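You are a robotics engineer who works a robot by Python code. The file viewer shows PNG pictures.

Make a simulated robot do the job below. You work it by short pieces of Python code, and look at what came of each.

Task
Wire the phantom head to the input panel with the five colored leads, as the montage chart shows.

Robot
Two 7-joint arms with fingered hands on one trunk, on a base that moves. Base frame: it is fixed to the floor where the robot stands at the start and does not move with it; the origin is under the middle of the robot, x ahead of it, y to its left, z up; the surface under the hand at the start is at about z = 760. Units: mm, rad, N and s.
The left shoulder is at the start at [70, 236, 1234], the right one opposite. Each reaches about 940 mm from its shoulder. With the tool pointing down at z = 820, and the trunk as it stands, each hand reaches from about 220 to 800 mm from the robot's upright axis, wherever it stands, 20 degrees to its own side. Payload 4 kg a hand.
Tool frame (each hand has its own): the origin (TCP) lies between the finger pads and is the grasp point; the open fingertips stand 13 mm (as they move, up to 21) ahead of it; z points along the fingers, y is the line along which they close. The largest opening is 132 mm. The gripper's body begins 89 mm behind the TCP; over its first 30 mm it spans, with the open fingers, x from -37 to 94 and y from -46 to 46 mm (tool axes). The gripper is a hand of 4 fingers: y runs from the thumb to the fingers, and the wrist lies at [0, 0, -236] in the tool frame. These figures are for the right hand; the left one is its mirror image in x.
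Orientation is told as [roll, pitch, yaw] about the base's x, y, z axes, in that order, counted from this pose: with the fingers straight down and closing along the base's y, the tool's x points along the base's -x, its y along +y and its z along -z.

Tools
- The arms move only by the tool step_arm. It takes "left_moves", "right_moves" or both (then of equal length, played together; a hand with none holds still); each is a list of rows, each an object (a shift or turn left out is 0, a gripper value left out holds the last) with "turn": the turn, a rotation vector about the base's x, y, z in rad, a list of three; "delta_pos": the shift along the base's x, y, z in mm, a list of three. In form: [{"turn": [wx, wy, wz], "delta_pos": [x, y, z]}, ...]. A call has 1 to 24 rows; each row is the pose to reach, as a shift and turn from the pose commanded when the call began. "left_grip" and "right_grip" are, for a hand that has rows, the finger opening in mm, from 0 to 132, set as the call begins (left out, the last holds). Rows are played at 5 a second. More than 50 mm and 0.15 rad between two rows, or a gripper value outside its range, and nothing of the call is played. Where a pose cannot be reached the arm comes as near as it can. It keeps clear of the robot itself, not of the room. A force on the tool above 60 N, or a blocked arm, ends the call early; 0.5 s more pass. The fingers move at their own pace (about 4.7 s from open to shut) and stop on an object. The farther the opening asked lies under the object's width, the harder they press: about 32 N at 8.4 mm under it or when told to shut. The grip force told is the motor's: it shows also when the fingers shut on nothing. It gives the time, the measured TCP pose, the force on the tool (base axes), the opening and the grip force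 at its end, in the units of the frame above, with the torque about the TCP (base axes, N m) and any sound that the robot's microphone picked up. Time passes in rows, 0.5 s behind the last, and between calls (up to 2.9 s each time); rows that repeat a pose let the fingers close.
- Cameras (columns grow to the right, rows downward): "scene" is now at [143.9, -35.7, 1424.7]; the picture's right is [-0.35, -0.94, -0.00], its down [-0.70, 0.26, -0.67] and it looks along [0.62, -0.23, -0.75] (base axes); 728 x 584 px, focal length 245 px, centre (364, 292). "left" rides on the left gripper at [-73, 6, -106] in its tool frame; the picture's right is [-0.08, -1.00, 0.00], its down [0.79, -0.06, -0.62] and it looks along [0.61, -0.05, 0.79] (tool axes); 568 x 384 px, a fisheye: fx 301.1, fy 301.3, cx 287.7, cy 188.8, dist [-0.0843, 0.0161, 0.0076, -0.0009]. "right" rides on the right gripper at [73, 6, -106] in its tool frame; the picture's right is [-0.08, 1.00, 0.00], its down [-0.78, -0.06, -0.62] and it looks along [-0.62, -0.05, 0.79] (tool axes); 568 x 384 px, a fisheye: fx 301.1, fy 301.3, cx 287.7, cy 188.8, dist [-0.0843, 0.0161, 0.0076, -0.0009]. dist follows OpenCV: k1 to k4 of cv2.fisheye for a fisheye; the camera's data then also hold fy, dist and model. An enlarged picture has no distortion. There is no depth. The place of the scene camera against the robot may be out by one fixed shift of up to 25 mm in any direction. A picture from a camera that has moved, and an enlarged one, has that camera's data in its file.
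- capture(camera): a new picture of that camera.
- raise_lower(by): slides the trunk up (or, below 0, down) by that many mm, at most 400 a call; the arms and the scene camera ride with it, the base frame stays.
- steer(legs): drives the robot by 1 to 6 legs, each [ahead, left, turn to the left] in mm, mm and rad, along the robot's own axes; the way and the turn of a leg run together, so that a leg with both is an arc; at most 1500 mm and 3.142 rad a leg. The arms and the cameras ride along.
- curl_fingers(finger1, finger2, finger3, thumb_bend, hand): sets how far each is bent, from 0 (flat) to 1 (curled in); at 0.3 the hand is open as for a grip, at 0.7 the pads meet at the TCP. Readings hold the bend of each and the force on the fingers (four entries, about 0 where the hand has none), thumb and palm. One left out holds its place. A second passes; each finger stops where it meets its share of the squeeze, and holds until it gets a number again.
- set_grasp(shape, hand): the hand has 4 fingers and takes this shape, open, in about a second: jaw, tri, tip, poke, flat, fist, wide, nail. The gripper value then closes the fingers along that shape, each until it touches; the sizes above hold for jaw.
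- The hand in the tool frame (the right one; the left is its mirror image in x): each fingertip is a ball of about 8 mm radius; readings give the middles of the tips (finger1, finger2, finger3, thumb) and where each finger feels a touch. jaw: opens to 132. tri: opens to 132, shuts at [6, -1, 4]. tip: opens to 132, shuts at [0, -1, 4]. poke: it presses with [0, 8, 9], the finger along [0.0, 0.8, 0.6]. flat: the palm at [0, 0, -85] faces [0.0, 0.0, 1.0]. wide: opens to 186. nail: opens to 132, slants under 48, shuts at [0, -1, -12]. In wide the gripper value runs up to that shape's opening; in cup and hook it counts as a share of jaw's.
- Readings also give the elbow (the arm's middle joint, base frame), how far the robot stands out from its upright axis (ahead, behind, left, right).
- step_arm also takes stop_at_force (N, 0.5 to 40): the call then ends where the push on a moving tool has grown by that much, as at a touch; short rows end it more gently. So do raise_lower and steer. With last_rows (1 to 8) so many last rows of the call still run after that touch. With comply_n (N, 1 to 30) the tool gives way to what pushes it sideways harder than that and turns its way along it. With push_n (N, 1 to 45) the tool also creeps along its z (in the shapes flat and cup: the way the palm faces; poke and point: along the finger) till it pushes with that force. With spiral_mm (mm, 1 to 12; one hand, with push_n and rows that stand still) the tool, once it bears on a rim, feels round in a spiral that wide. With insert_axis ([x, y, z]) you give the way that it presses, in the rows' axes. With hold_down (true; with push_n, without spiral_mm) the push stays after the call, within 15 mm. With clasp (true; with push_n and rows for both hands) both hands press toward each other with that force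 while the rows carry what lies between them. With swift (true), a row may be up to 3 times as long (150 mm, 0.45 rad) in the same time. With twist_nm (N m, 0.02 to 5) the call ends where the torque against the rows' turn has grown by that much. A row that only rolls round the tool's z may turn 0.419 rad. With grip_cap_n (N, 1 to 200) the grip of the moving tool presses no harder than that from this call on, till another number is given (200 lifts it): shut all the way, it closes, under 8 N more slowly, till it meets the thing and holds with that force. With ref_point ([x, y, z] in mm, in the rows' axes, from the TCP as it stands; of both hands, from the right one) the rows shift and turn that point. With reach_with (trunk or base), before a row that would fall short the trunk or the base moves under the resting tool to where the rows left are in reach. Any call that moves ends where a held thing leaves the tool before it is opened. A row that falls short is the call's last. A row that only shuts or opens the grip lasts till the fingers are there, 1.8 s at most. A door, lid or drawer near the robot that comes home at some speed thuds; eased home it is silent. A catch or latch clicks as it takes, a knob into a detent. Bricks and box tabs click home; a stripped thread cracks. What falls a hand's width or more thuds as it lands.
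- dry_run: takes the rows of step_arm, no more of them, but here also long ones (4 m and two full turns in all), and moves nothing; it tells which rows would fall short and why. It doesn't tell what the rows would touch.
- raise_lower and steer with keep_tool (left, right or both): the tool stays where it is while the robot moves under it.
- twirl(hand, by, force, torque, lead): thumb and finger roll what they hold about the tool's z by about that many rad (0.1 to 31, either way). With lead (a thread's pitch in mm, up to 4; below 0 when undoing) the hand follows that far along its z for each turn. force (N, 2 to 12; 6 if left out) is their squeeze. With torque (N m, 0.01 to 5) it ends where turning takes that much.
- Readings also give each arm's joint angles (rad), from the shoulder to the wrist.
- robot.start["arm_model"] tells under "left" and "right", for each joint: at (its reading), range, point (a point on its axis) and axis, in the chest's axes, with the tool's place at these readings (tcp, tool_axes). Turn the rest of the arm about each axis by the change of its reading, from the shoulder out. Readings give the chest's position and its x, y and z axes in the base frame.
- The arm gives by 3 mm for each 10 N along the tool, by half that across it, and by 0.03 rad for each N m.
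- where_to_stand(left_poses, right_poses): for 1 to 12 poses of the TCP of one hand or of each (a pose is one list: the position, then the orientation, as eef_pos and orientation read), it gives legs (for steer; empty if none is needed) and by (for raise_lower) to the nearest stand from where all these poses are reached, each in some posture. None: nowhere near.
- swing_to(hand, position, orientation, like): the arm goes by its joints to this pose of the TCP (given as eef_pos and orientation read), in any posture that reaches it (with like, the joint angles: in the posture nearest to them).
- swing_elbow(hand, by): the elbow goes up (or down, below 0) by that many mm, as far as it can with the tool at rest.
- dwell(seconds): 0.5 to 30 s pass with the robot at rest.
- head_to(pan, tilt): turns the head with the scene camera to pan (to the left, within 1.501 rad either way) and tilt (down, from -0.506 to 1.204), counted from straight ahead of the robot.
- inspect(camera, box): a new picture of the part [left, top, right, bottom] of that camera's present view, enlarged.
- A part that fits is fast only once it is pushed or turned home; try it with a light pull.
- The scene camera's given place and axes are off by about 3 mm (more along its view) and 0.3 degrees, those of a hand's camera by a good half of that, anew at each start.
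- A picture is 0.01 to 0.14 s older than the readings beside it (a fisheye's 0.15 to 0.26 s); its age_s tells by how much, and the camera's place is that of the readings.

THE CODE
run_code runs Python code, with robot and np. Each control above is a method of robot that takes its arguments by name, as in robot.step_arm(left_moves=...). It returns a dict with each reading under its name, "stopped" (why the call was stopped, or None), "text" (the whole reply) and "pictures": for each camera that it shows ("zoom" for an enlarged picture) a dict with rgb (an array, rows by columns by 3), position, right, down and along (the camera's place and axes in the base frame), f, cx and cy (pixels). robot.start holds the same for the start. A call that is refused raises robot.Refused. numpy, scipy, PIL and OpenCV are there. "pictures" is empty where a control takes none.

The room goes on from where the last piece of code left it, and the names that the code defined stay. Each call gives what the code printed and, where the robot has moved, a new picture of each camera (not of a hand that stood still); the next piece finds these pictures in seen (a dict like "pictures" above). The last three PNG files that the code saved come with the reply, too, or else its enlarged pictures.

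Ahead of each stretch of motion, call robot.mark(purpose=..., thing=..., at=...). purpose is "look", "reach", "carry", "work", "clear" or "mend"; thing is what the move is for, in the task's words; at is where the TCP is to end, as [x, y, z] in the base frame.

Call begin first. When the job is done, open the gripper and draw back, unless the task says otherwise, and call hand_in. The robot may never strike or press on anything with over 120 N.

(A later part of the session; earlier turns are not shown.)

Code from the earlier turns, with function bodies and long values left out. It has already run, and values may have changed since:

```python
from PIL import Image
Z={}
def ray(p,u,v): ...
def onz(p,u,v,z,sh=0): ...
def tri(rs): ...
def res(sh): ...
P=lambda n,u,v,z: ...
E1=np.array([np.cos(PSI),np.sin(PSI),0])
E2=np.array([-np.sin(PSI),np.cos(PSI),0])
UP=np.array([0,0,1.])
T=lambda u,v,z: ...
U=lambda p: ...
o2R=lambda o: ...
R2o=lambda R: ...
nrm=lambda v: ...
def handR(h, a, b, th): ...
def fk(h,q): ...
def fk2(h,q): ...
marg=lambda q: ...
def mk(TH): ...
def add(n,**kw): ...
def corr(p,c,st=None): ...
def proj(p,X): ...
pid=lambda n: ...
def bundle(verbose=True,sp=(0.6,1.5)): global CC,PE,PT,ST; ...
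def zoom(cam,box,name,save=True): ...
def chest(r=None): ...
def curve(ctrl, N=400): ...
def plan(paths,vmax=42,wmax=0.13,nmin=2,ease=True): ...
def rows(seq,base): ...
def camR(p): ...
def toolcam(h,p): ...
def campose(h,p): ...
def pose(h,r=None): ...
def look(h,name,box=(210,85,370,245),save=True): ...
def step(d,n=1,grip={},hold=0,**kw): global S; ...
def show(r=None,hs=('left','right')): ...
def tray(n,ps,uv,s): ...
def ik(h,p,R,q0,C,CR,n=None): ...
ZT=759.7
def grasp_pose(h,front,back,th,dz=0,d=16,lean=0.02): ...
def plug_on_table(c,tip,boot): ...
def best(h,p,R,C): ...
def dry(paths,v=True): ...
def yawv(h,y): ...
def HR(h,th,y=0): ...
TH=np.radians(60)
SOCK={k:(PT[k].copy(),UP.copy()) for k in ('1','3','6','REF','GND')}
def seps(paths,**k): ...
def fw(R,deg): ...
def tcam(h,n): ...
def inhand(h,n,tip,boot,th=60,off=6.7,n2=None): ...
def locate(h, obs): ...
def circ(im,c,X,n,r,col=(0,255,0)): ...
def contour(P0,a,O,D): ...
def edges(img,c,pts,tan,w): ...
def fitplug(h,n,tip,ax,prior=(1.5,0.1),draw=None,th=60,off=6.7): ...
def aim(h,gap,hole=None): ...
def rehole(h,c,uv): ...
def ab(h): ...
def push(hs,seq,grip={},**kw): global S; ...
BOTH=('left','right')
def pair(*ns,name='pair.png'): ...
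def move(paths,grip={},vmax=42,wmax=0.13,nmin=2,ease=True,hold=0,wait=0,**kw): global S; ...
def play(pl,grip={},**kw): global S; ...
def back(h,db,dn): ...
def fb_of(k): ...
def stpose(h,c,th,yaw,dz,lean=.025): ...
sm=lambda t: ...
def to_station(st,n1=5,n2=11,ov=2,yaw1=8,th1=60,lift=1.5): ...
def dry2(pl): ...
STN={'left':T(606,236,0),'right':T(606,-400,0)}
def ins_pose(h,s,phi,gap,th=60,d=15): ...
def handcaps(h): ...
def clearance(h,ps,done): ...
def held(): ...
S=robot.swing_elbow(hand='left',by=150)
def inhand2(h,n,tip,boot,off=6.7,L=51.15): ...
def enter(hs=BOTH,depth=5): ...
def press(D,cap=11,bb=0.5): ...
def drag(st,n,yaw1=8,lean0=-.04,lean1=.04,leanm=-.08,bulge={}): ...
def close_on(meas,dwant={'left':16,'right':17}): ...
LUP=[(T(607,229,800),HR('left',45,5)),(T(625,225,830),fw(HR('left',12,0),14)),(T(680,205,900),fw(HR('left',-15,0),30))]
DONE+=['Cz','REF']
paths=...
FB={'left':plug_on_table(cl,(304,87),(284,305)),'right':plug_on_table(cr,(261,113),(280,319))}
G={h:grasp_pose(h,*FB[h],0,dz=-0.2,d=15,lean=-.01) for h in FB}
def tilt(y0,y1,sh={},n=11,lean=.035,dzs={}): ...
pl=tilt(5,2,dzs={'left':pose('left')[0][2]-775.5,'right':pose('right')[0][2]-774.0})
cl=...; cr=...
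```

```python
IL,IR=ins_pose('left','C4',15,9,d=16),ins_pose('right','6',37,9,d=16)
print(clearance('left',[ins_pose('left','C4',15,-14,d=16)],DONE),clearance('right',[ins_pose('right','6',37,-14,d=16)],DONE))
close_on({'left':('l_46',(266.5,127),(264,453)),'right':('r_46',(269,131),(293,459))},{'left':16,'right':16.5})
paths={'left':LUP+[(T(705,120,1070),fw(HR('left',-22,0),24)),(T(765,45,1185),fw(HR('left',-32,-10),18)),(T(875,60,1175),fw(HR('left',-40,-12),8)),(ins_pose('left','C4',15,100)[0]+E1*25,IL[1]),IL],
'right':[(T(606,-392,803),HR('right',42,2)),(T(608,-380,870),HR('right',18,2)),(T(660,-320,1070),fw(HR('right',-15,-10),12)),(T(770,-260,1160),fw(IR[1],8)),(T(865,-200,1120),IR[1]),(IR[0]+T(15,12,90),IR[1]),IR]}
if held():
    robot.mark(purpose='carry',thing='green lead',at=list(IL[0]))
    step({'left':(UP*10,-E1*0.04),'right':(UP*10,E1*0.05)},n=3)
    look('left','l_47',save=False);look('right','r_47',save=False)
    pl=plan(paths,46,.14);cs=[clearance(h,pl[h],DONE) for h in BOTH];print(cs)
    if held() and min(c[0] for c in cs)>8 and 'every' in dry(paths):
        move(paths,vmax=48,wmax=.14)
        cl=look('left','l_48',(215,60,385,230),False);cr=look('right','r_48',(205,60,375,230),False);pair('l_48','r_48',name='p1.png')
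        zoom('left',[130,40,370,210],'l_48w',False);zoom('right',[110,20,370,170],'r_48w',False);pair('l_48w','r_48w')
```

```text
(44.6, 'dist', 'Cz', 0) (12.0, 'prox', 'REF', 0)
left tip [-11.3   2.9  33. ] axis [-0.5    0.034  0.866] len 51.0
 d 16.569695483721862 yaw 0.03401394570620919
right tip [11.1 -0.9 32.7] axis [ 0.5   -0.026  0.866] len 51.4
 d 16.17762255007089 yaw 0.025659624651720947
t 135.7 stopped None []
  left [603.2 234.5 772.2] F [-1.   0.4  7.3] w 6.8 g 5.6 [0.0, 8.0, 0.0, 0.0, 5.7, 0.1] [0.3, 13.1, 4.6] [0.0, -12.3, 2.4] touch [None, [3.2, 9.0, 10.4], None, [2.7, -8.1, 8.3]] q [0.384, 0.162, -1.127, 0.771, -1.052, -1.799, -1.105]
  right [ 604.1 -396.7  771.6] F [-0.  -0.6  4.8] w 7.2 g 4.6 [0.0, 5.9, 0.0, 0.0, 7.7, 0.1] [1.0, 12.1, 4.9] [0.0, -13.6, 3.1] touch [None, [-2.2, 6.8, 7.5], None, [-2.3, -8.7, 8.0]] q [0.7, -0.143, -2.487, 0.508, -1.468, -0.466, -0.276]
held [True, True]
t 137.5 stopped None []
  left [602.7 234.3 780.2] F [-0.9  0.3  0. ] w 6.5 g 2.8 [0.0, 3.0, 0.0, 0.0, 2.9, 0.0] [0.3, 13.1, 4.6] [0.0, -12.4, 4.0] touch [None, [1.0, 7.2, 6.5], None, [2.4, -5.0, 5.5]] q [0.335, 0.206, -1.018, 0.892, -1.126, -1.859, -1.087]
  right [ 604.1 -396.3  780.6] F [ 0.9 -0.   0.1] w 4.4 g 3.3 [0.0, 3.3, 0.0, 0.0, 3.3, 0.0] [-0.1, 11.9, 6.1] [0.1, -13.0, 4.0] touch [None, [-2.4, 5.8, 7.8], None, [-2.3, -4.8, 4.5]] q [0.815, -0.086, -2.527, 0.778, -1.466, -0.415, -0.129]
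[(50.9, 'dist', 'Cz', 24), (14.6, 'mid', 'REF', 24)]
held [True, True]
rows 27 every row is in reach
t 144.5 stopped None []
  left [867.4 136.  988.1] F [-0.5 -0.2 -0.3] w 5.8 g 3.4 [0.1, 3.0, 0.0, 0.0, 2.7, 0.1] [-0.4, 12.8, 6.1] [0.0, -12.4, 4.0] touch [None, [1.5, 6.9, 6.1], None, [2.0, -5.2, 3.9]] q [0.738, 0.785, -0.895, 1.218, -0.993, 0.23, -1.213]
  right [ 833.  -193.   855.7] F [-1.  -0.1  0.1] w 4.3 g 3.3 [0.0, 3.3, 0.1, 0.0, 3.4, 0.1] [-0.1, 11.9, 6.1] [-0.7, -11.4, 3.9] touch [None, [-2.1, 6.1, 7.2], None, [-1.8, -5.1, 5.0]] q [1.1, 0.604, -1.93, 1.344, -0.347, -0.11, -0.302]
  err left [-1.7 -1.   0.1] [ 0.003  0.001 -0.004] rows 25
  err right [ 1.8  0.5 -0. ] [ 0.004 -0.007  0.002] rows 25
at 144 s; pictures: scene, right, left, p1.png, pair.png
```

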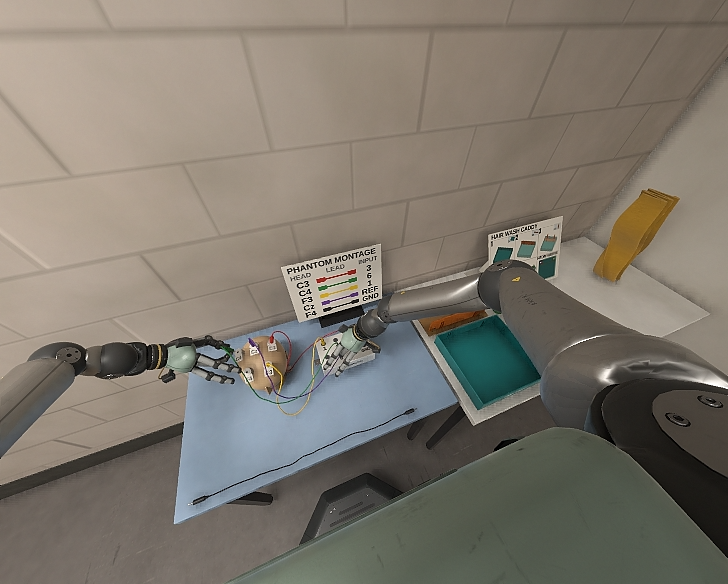

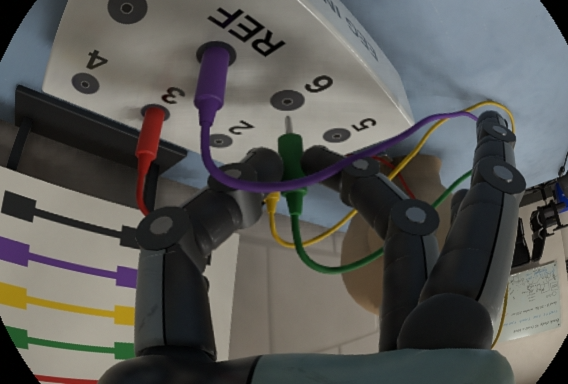

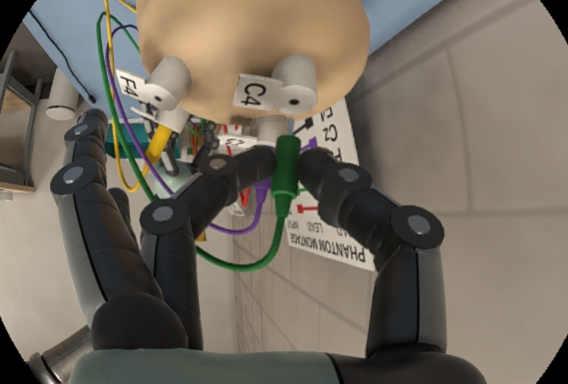

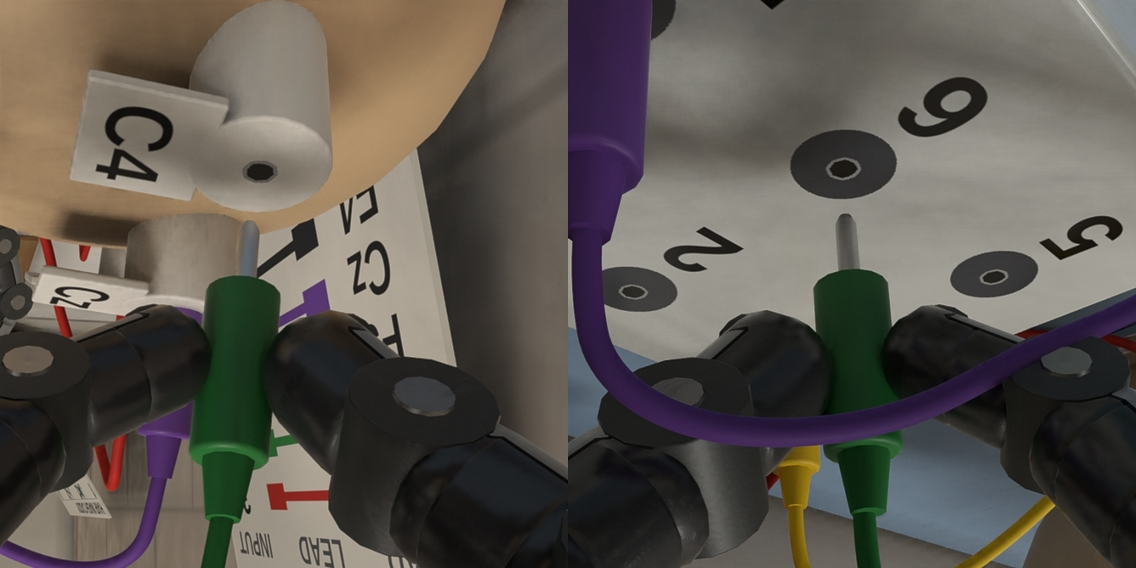

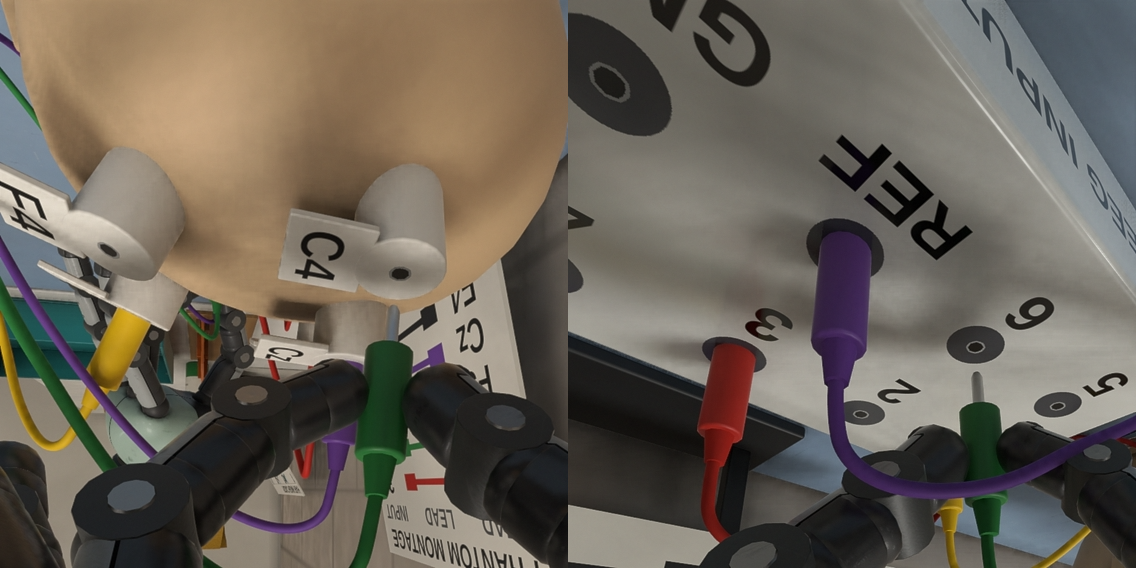

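```python
IH={'left':inhand2('left','l_48',(250,220),(223,519)),'right':inhand2('right','r_48',(277.5,213),(300,511))}
sL=locate('left',[('l_48','C4',260,171.5),('l_48w','F4',108.5,250.5)])
sR=locate('right',[('r_48','6',275.5,168.5),('r_48','5',426.5,276.5),('r_48','2',65.5,292),('r_48w','GND',41,81.5)])
HOLE={'left':(PT['C4']+sL,SOCK['C4'][1]),'right':(PT['6']+sR,UP)}
rehole('left',cl,(260,171.5));rehole('right',cr,(275.5,168.5))
im=Z['l_48']['rgb'].copy();X,n=HOLE['left']
for dd in (-.7,-15): circ(im,cl,X+n*dd,n,12)
Image.fromarray(im[0:220,150:370]).resize((660,660),Image.LANCZOS).save('ov.png')
zoom('scene',[205,315,365,425],'s48');
```

```text
left tip [-11.2  -0.1  31.7] axis [-0.516 -0.042  0.856] th 58.9
right tip [11.7  0.4 32.7] axis [ 0.512 -0.024  0.859] th 59.2
left shift [-1.7  1.8  0.5] res [0.26 0.26]
right shift [0.5 2.7 3.4] res [0.12 0.21 0.05 0.1 ]
left hole moved [ 0.  -0.1  0.2] gap 11.3 lat [-1.7  0.9 -0.5]
right hole moved [ 0.1 -0.1 -0. ] gap 10.0 lat [-0.6 -0.8  0. ]
at 144 s; pictures: ov.png, s48.png
```

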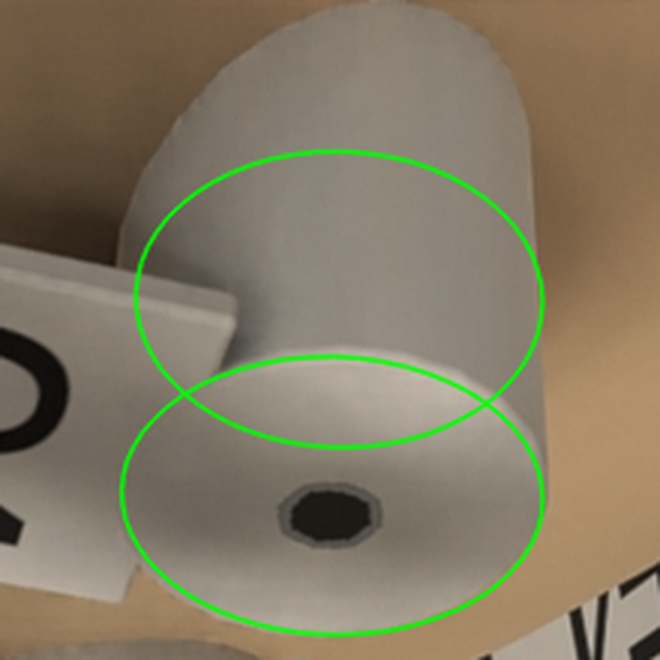

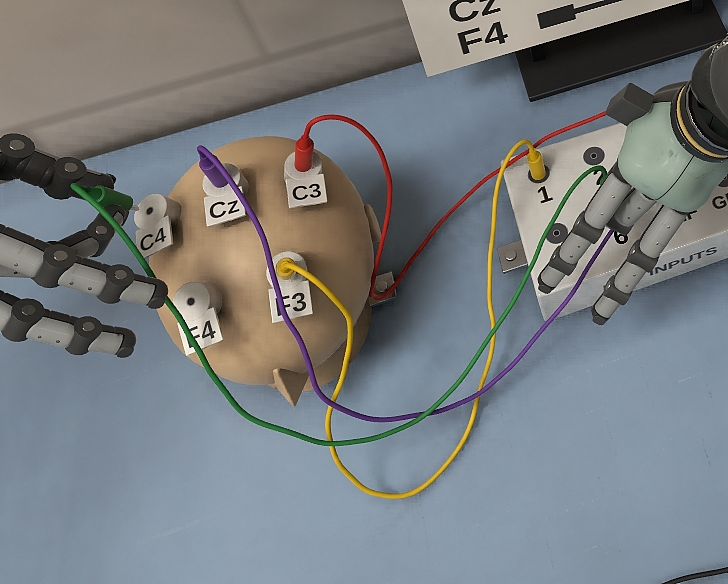

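```python
move({h:[aim(h,5.5),aim(h,3.0)] for h in IH},vmax=8,nmin=3)
cl=look('left','l_49',(225,80,365,220),False);cr=look('right','r_49',(220,80,360,220),False);pair('l_49','r_49',name='p1.png')
zoom('left',[130,40,330,170],'l_49w',False);zoom('right',[180,70,370,170],'r_49w',False);pair('l_49w','r_49w')
```

```text
t 145.6 stopped None []
  left [871.5 134.4 980.5] F [0.2 0.4 0.1] w 5.8 g 3.5 [0.0, 2.9, 0.0, 0.1, 2.7, 0.0] [-0.4, 12.8, 6.1] [0.0, -12.4, 4.0] touch [None, [0.3, 7.3, 6.3], None, [1.7, -5.4, 5.0]] q [0.782, 0.737, -0.93, 1.096, -1.03, 0.3, -1.258]
  right [ 832.2 -193.2  848.6] F [-0.7  0.4  0.1] w 4.3 g 3.0 [0.0, 3.4, 0.0, 0.0, 3.5, 0.1] [-0.1, 11.9, 6.1] [-0.7, -11.4, 3.9] touch [None, [-1.9, 6.4, 7.3], None, [-2.0, -5.3, 5.3]] q [1.082, 0.592, -1.925, 1.306, -0.342, -0.066, -0.304]
  err left [ 0.2 -1.   0.4] [-0.003 -0.001 -0.001] rows 3
  err right [-2.7  0.4 -0. ] [-0.002  0.004 -0.   ] rows 3
at 146 s; pictures: scene, right, left, p1.png, pair.png
```

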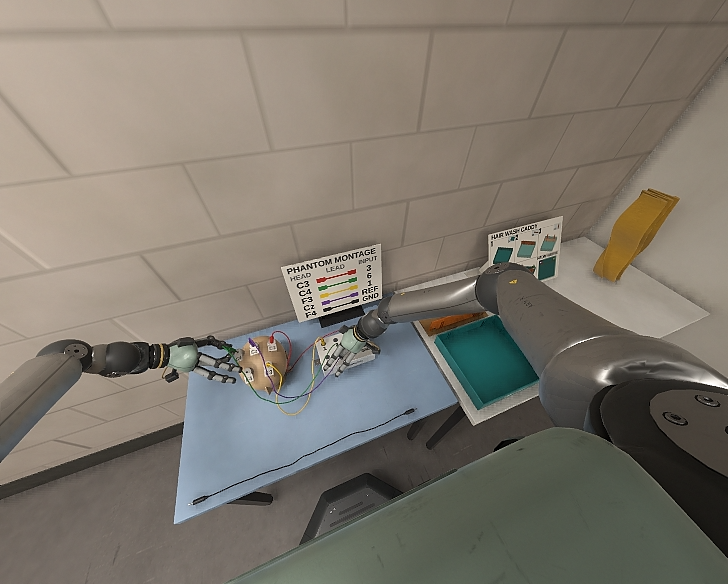

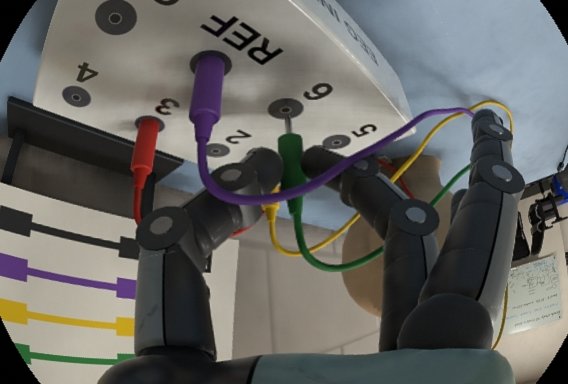

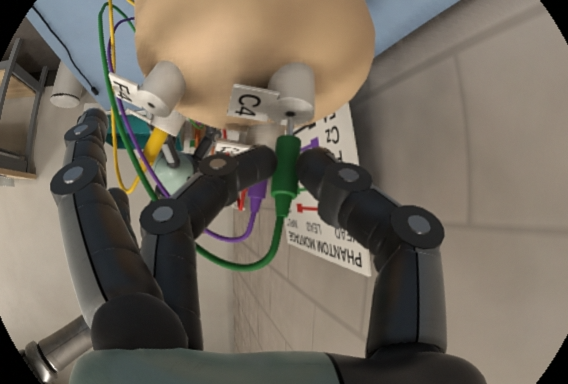

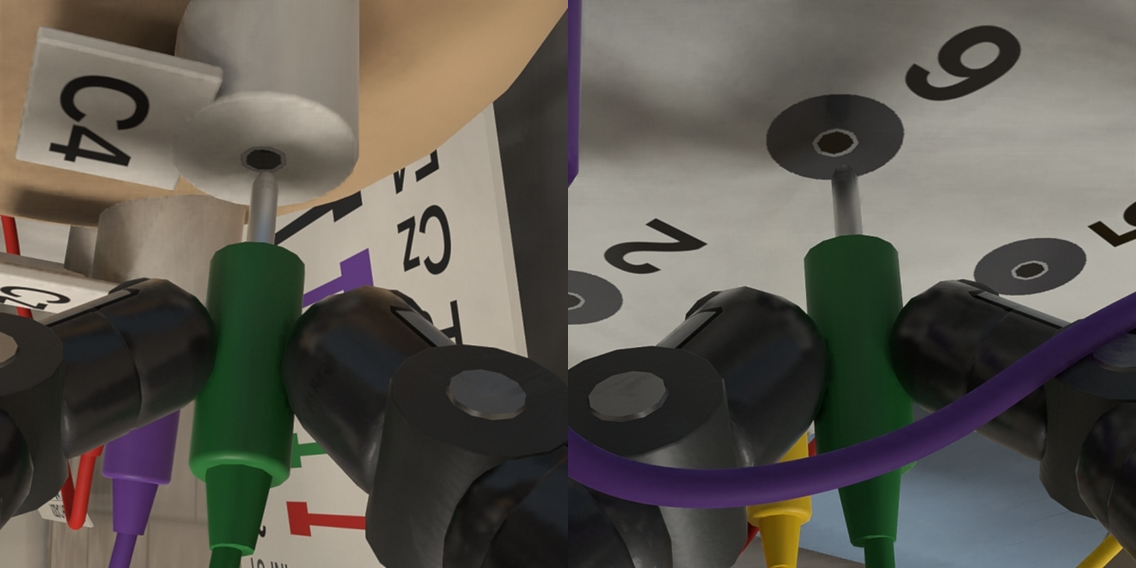

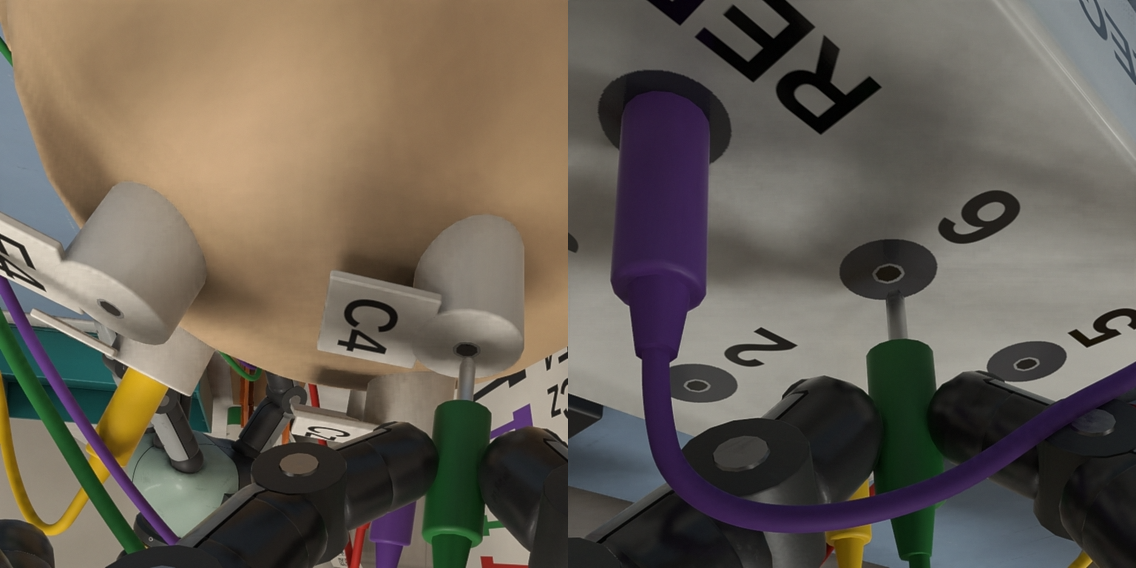

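```python
IH={'left':inhand2('left','l_49',(266.5,169),(230,549)),'right':inhand2('right','r_49',(275.5,165),(309,540))}
sL=locate('left',[('l_49','C4',263.5,159),('l_49w','F4',110,308.5)])
sR=locate('right',[('r_49','6',267,143),('r_49','5',461,270.5),('r_49w','2',128,385.5)])
HOLE={'left':(PT['C4']+sL,SOCK['C4'][1]),'right':(PT['6']+sR,UP)}
rehole('left',cl,(263.5,159));rehole('right',cr,(267,143))
robot.mark(purpose='work',thing='green lead',at=list(aim('left',-14)[0]))
enter()
cl=look('left','l_50',(225,80,365,220),False);cr=look('right','r_50',(220,80,360,220),False);pair('l_50','r_50')
```

```text
left tip [-11.6  -0.1  31.6] axis [-0.527 -0.047  0.849] th 58.2
right tip [11.6  0.2 32.7] axis [ 0.511 -0.036  0.859] th 59.3
left shift [-2.3  2.7  2.5] res [0.32 0.32]
right shift [-1.   1.6  3.3] res [0.11 0.06 0.06]
left hole moved [ 0.  -0.1  0.3] gap 1.3 lat [ 0.6 -0.3  0.2]
right hole moved [0.  0.1 0.1] gap 3.1 lat [-0.1  1.3  0. ]
t 147.1 stopped None []
  left [871.8 131.2 975.4] F [-0.1  0.7  0.3] w 5.8 g 3.2 [0.0, 3.2, 0.0, 0.1, 2.8, 0.0] [-0.4, 12.8, 6.1] [0.0, -12.4, 4.0] touch [None, [1.0, 6.8, 5.4], None, [1.6, -4.8, 5.4]] q [0.782, 0.724, -0.937, 1.075, -1.023, 0.304, -1.269]
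  right [ 832.8 -193.8  840.5] F [0.2 0.1 1.7] w 4.2 g 3.3 [0.0, 3.4, 0.1, 0.1, 3.6, 0.1] [-0.1, 11.9, 6.1] [-0.7, -11.4, 3.9] touch [None, [-2.6, 6.5, 7.6], None, [-1.6, -5.3, 4.3]] q [1.068, 0.581, -1.925, 1.276, -0.33, -0.054, -0.312]
  err left [-0.  -2.7  0.6] [ 0.003 -0.001  0.003] rows 6
  err right [-0.4  0.6 -0. ] [ 0.003 -0.001 -0.001] rows 6
at 147 s; pictures: scene, right, left, pair.png
```

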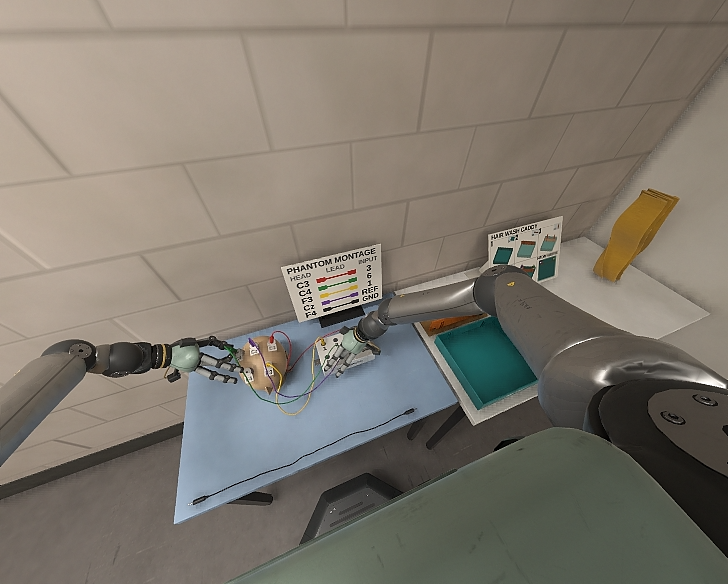

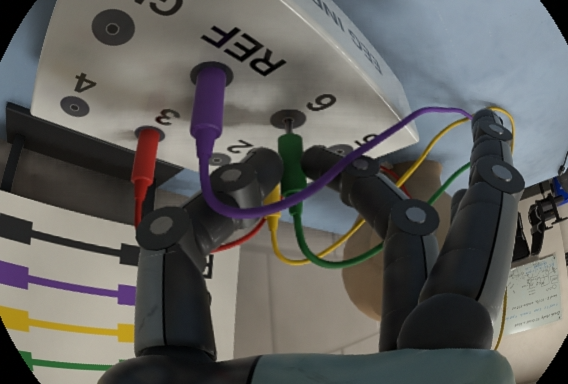

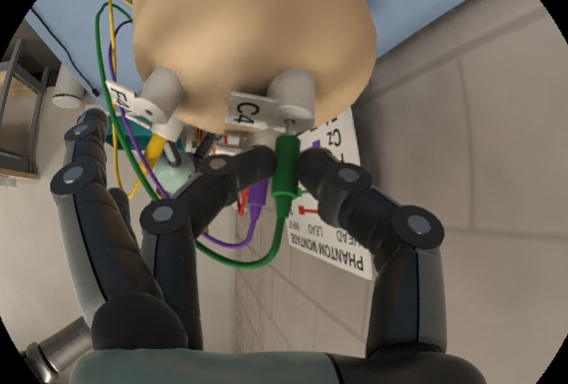

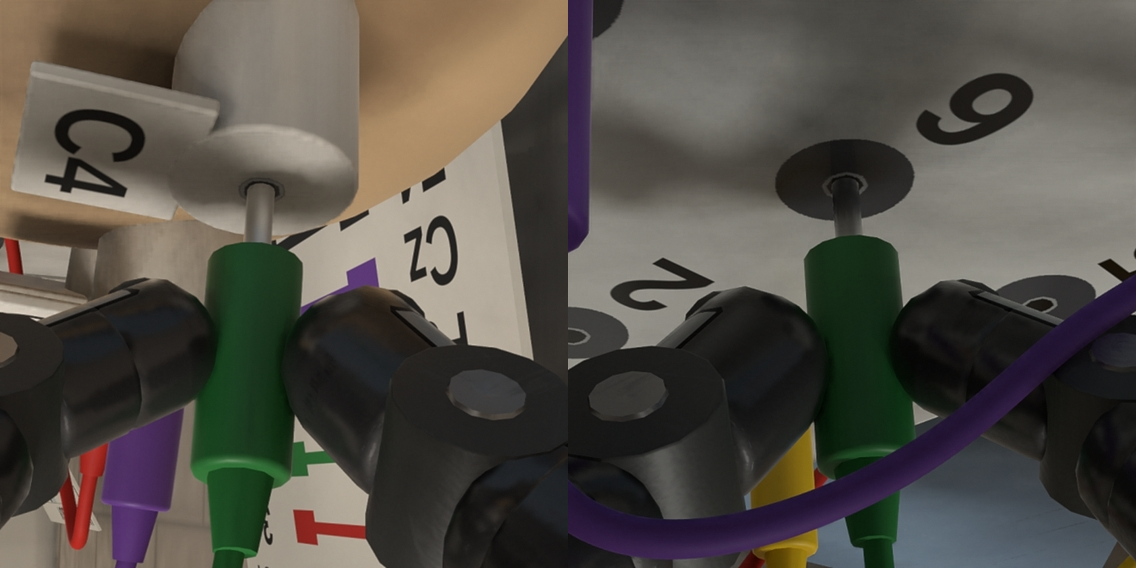

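```python
press({'left':18.0,'right':18.4})
cl=look('left','l_51',(225,80,365,220),False);cr=look('right','r_51',(220,80,360,220),False);pair('l_51','r_51')
```

```text
t 149.0 stopped None ['heard: snap, snap']
  left [874.6 128.8 962.1] F [-2.2  3.1  9.5] w 8.5 g 10.8 [0.0, 12.2, 0.0, 0.1, 11.6, 0.1] [-0.1, 11.0, 4.1] [-0.2, -11.0, 3.5] touch [None, [0.6, 6.2, 5.0], None, [1.6, -4.4, 4.3]] q [0.792, 0.691, -0.962, 1.011, -1.009, 0.319, -1.3]
  right [ 834.  -194.2  827.9] F [ 0.9 -1.3 11. ] w 6.4 g 10.6 [0.0, 12.0, 0.0, 0.0, 13.4, 0.1] [-0.1, 11.1, 4.6] [0.1, -11.6, 2.9] touch [None, [-1.3, 5.7, 6.0], None, [-1.8, -5.2, 4.3]] q [1.056, 0.55, -1.955, 1.218, -0.29, -0.026, -0.307]
   left F a,b,y [-10.2  -0.4   1.1]
   right F a,b,y [-11.   -0.6  -1.2]
at 149 s; pictures: scene, right, left, pair.png
```

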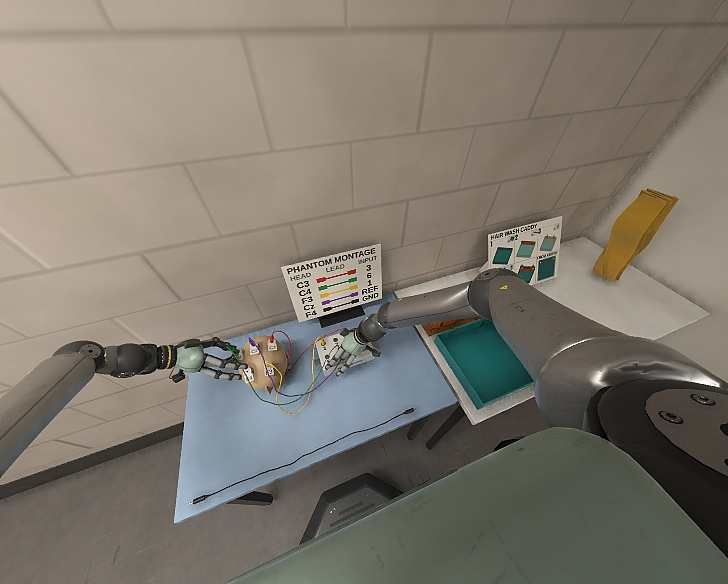

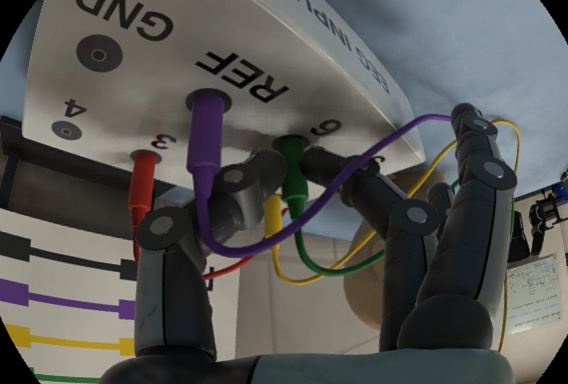

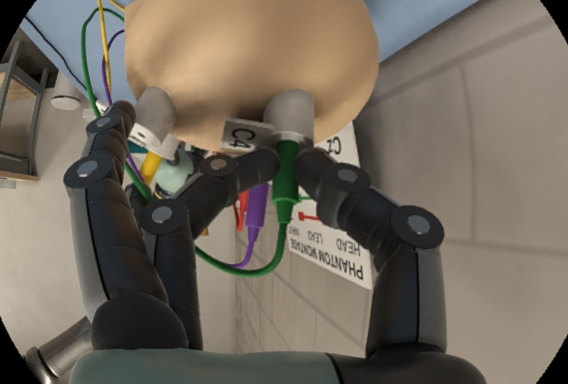

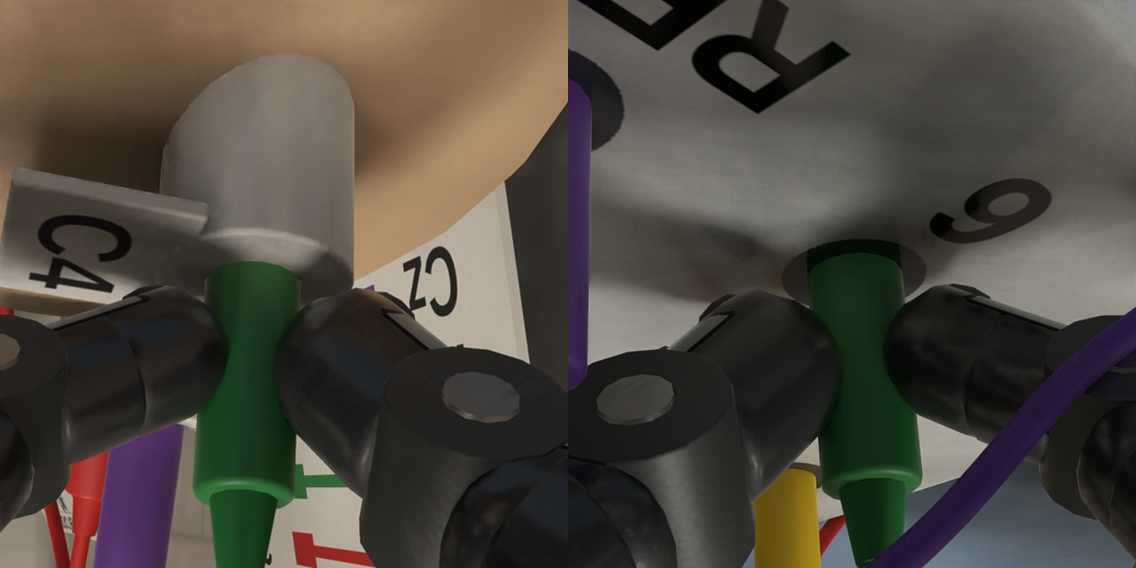

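```python
push(BOTH,{'left':[(1.2,0),(1.2,0),(-3.2,-.2),(-7.4,-.3)],'right':[(0,0),(-1.5,0),(-4.8,-.2),(-7.9,-.3)]})
cl=look('left','l_52',(225,80,365,220),False);cr=look('right','r_52',(220,80,360,220),False);pair('l_52','r_52')
zoom('scene',[205,315,365,425],'s52');
```

```text
t 150.3 stopped None []
  left [874.6 128.1 962.7] F [ 0.9  0.8 -0.9] w 8.5 g 4.7 [0.1, 7.8, 0.1, 0.0, 8.9, 0.0] [-0.1, 11.0, 4.1] [-0.1, -12.9, 3.4] touch [None, [1.0, 6.1, 4.6], None, [2.5, -4.9, 5.3]] q [0.784, 0.703, -0.955, 1.038, -1.011, 0.311, -1.286]
  right [ 832.8 -195.   827.5] F [ 0.1  2.  -0.4] w 6.3 g 5.2 [0.0, 8.4, 0.0, 0.1, 8.5, 0.1] [-0.1, 11.1, 4.6] [0.1, -11.6, 2.9] touch [None, [-1.3, 5.8, 6.2], None, [-1.7, -4.9, 5.1]] q [1.063, 0.559, -1.953, 1.239, -0.302, -0.037, -0.304]
   left F a,b,y [ 0.8 -0.9 -1.1]
   right F a,b,y [0.4 1.7 1.1]
at 150 s; pictures: scene, pair.png, s52.png
```

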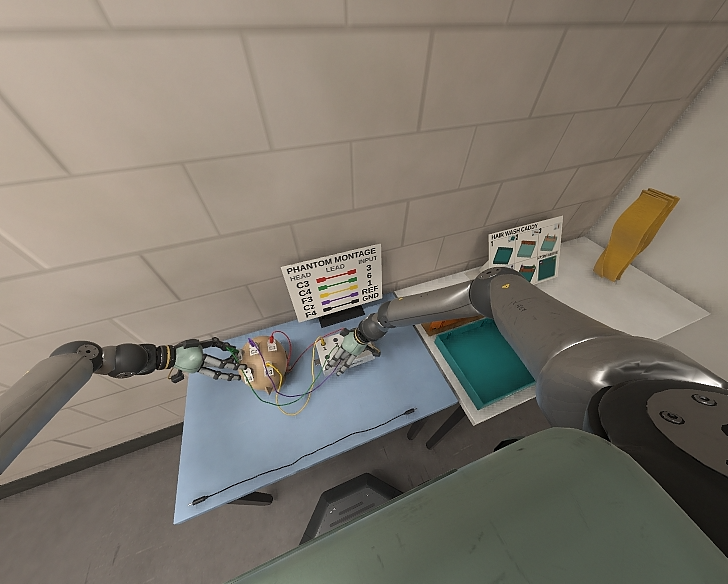

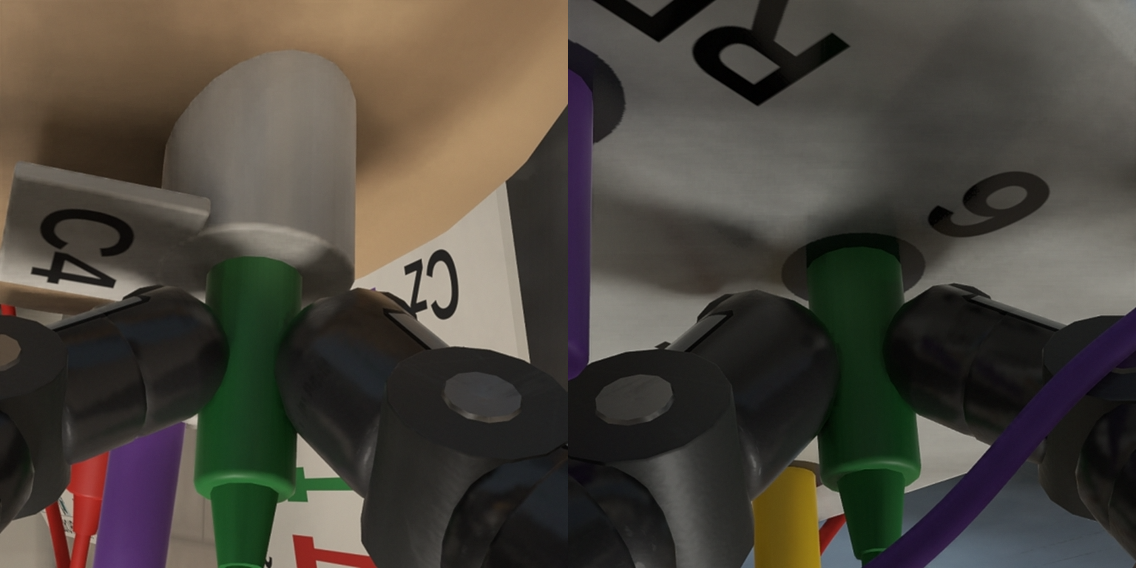

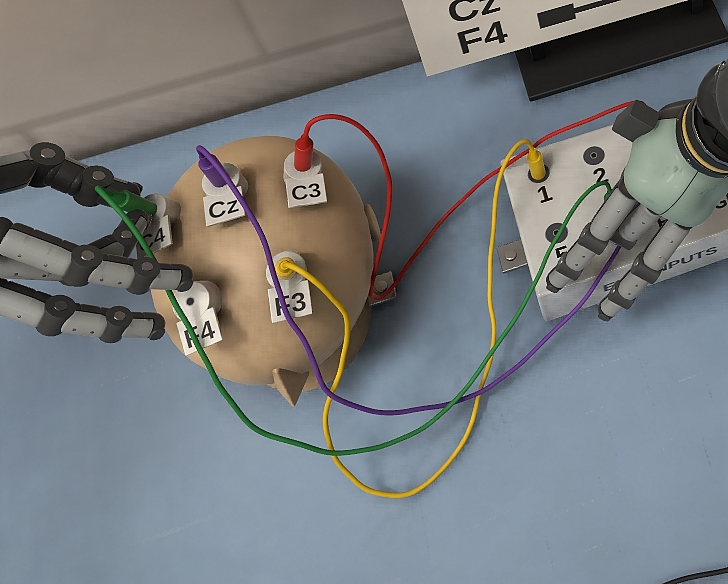

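```python
push(BOTH,{'left':[(-1.1,0)],'right':[(-1.5,0)]})
cl=look('left','l_53',(225,80,365,220),False);cr=look('right','r_53',(220,80,360,220),False);pair('l_53','r_53')
DONE+=['C4','6']
G={'left':grasp_pose('left',*fb_of('kL'),TH,dz=0,d=16,lean=.035),'right':grasp_pose('right',*fb_of('kR'),TH,dz=0,d=16,lean=.035)}
gl,gr=G['left'],G['right']
paths={'left':[back('left',45,35),(T(760,280,960),fw(HR('left',-15,0),8)),(gl[0]+T(25,0,65),HR('left',25,15)),(gl[0]+UP*24,HR('left',55,10)),(gl[0]+UP*12,gl[1])],
'right':[back('right',10,50),back('right',20,110),(T(690,-320,920),fw(HR('right',-8,0),12)),(gr[0]+T(10,0,45),HR('right',33,40)),(gr[0]+UP*22,HR('right',57,20)),(gr[0]+UP*12,gr[1])]}
pl=plan(paths);print([clearance(h,pl[h][1:],DONE) for h in BOTH]);dry(paths)
```

```text
t 151.0 stopped None []
  left [873.7 130.  962.3] F [ 1.3 -1.3 -2.7] w 7.3 g 7.7 [0.0, 3.9, 0.0, 0.1, 4.8, 0.1] [-0.1, 12.5, 5.3] [0.0, -12.1, 4.4] touch [None, [1.7, 5.6, 6.7], None, [2.2, -5.3, 5.6]] q [0.782, 0.707, -0.953, 1.044, -1.011, 0.309, -1.286]
  right [ 831.7 -195.4  829.4] F [-1.1  0.6 -2.1] w 5.4 g 8.9 [0.0, 4.9, 0.0, 0.0, 4.5, 0.0] [-0.5, 10.8, 6.6] [0.4, -11.8, 3.1] touch [None, [-2.6, 6.5, 5.6], None, [-1.8, -4.8, 4.8]] q [1.065, 0.564, -1.953, 1.246, -0.304, -0.04, -0.304]
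   left F a,b,y [ 3.1  0.6 -0.9]
   right F a,b,y [ 2.1 -0.1  1.2]
[(26.4, 'dist', 'C4', 0), (14.0, 'dist', '6', 0)]
rows 23 left hand would fall short: row 22, 23 (row 22: joint 3, 5 at its end (1 is at the shoulder); short by 5.0 mm and 0.087 rad; another posture of the ar
at 151 s; pictures: scene, pair.png
```

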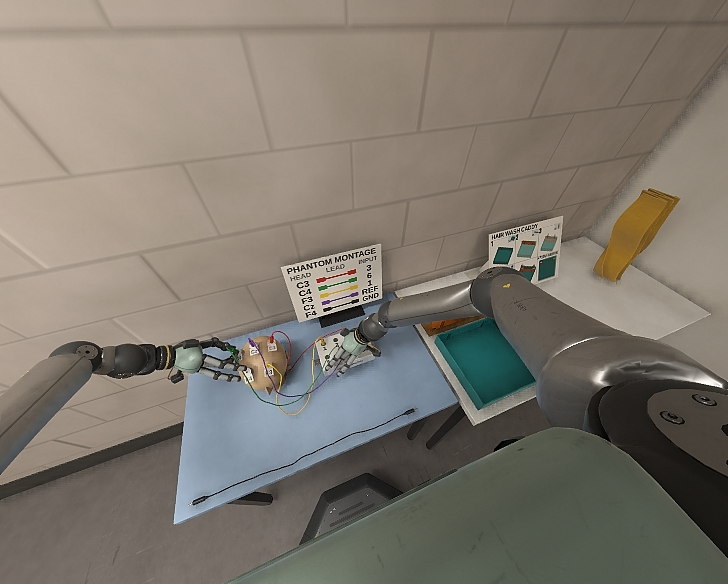

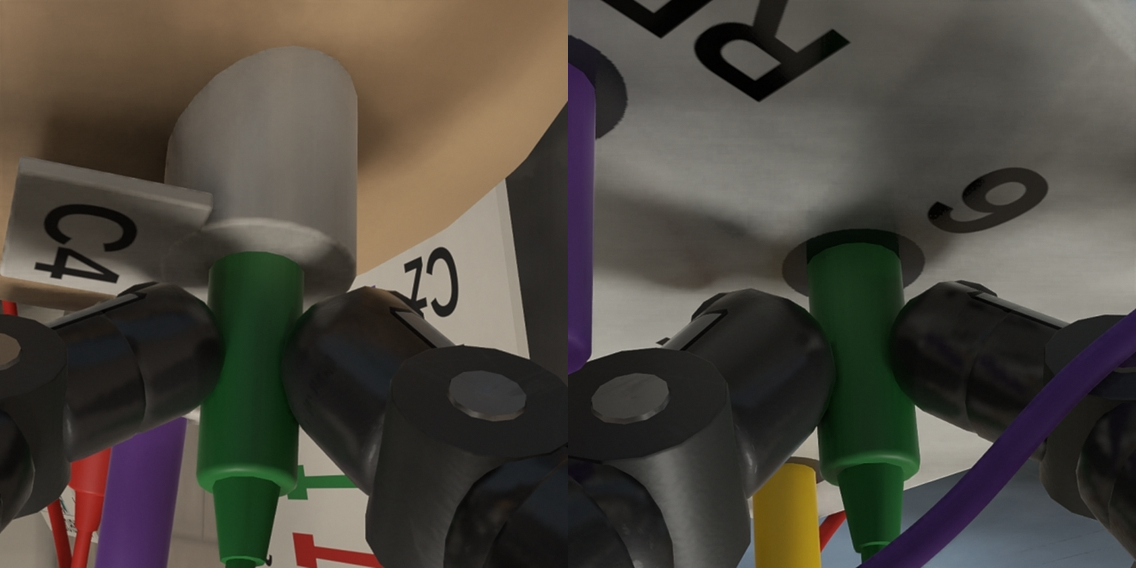

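```python
L0=[back('left',45,35),(T(760,280,960),fw(HR('left',-15,0),8))];R0_=[back('right',10,50),back('right',20,110),(T(690,-320,920),fw(HR('right',-8,0),8))]
for h,g,st in (('left',gl,L0),('right',gr,R0_)):
  for nm,w in dict(low=[(g[0]+UP*40,HR(h,10,0)),(g[0]+UP*6,HR(h,20,0)),(g[0]+UP*3,HR(h,45,0)),g],
     yaw=[(g[0]+UP*45,HR(h,30,35)),(g[0]+UP*20,HR(h,56,20)),(g[0]+UP*12,g[1])],
     yaw2=[(g[0]+UP*50,HR(h,30,60)),(g[0]+UP*22,HR(h,56,30)),(g[0]+UP*12,g[1])],
     lean=[(g[0]+UP*60,fw(HR(h,15,10),25)),(g[0]+UP*25,fw(HR(h,52,10),12)),(g[0]+UP*12,g[1])]).items():
    print(h,nm,end=' ');dry({h:st+w})
  print(best(h,*g,chest()[0]),best(h,*grasp_pose(h,*fb_of('k'+h[0].upper()),np.radians(57),d=16,lean=.035),chest()[0]))
```

```text
left low rows 19 every row is in reach
left yaw rows 21 every row is in reach
left yaw2 rows 25 every row is in reach
left lean rows 19 every row is in reach
[np.float64(-0.0), 0.2] [0.0, 0.23]
right low rows 20 every row is in reach
right yaw rows 23 every row is in reach
right yaw2 rows 27 every row is in reach
right lean rows 20 every row is in reach
[np.float64(-0.01), 0.14] [np.float64(-0.04), 0.16]
at 151 s; pictures: scene
```

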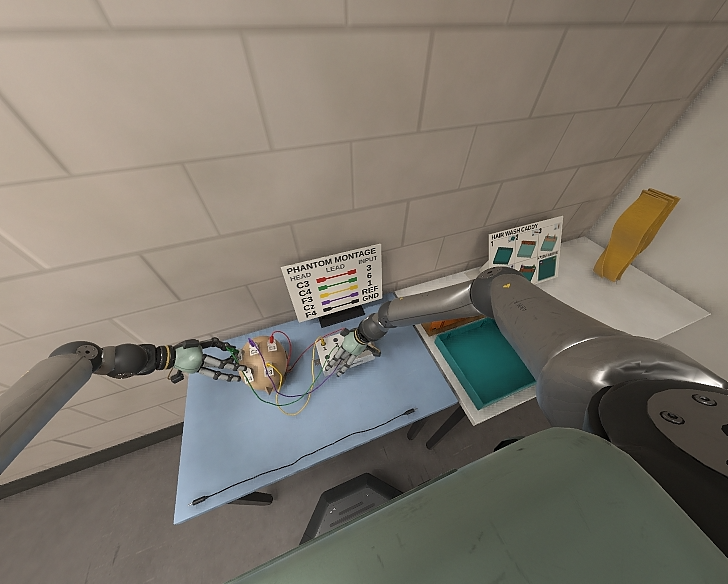

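```python
paths={h:st+[(g[0]+UP*60,fw(HR(h,15,12),25)),(g[0]+UP*26,fw(HR(h,52,12),12)),(g[0]+UP*13,g[1])] for h,g,st in (('left',gl,L0),('right',gr,R0_))}
def tabclear(h,ps):
    m=1e9
    for p,R in ps:
        for a,b,r,nm in handcaps(h):
            X=U(p+np.linspace(a,b,10)@R.T);m=min(m,(np.hypot(np.maximum(544-X[:,0],0),np.maximum(X[:,2]-ZT,0))-r).min())
    return round(float(m),1)
pl=plan(paths);tcx=[tabclear(h,pl[h]) for h in BOTH];print(tcx,[clearance(h,pl[h][1:],DONE) for h in BOTH])
robot.mark(purpose='reach',thing='black lead',at=list(gl[0]))
if min(tcx)>6 and 'every' in dry(paths):
    move(paths,grip={'left':21,'right':21},wait=3,grip_cap_n=200)
    cl=look('left','l_54',save=False);cr=look('right','r_54',save=False);pair('l_54','r_54')
    zoom('scene',[215,310,385,430],'s54')
```

```text
[12.4, 12.4] [(31.2, 'dist', 'C4', 0), (12.9, 'dist', '6', 0)]
rows 21 every row is in reach
t 157.8 stopped None []
  left [573.2 285.1 785.8] F [-0.3 -0.2  0. ] w 21.6 g 0.1 [0.1, 0.0, 0.0, 0.0, 0.1, 0.0] [0.8, 18.2, 4.9] [-0.2, -20.8, 2.7] touch None q [0.34, 0.464, -1.557, 1.215, 0.532, -1.854, -2.363]
  right [ 570.  -343.3  784. ] F [ 0.2 -0.3 -0.1] w 22.6 g 0.1 [0.0, 0.1, 0.0, 0.1, 0.0, 0.0] [-0.1, 18.3, 5.1] [0.3, -19.5, 2.4] touch None q [0.257, 0.182, -1.009, 0.969, -0.983, -1.97, -1.189]
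  err left [-0.2 -2.1  1.1] [-0.001  0.    -0.002] rows 24
  err right [-2.1  0.3 -0.7] [-0.003 -0.001  0.001] rows 24
at 158 s; pictures: scene, right, left, pair.png, s54.png
```

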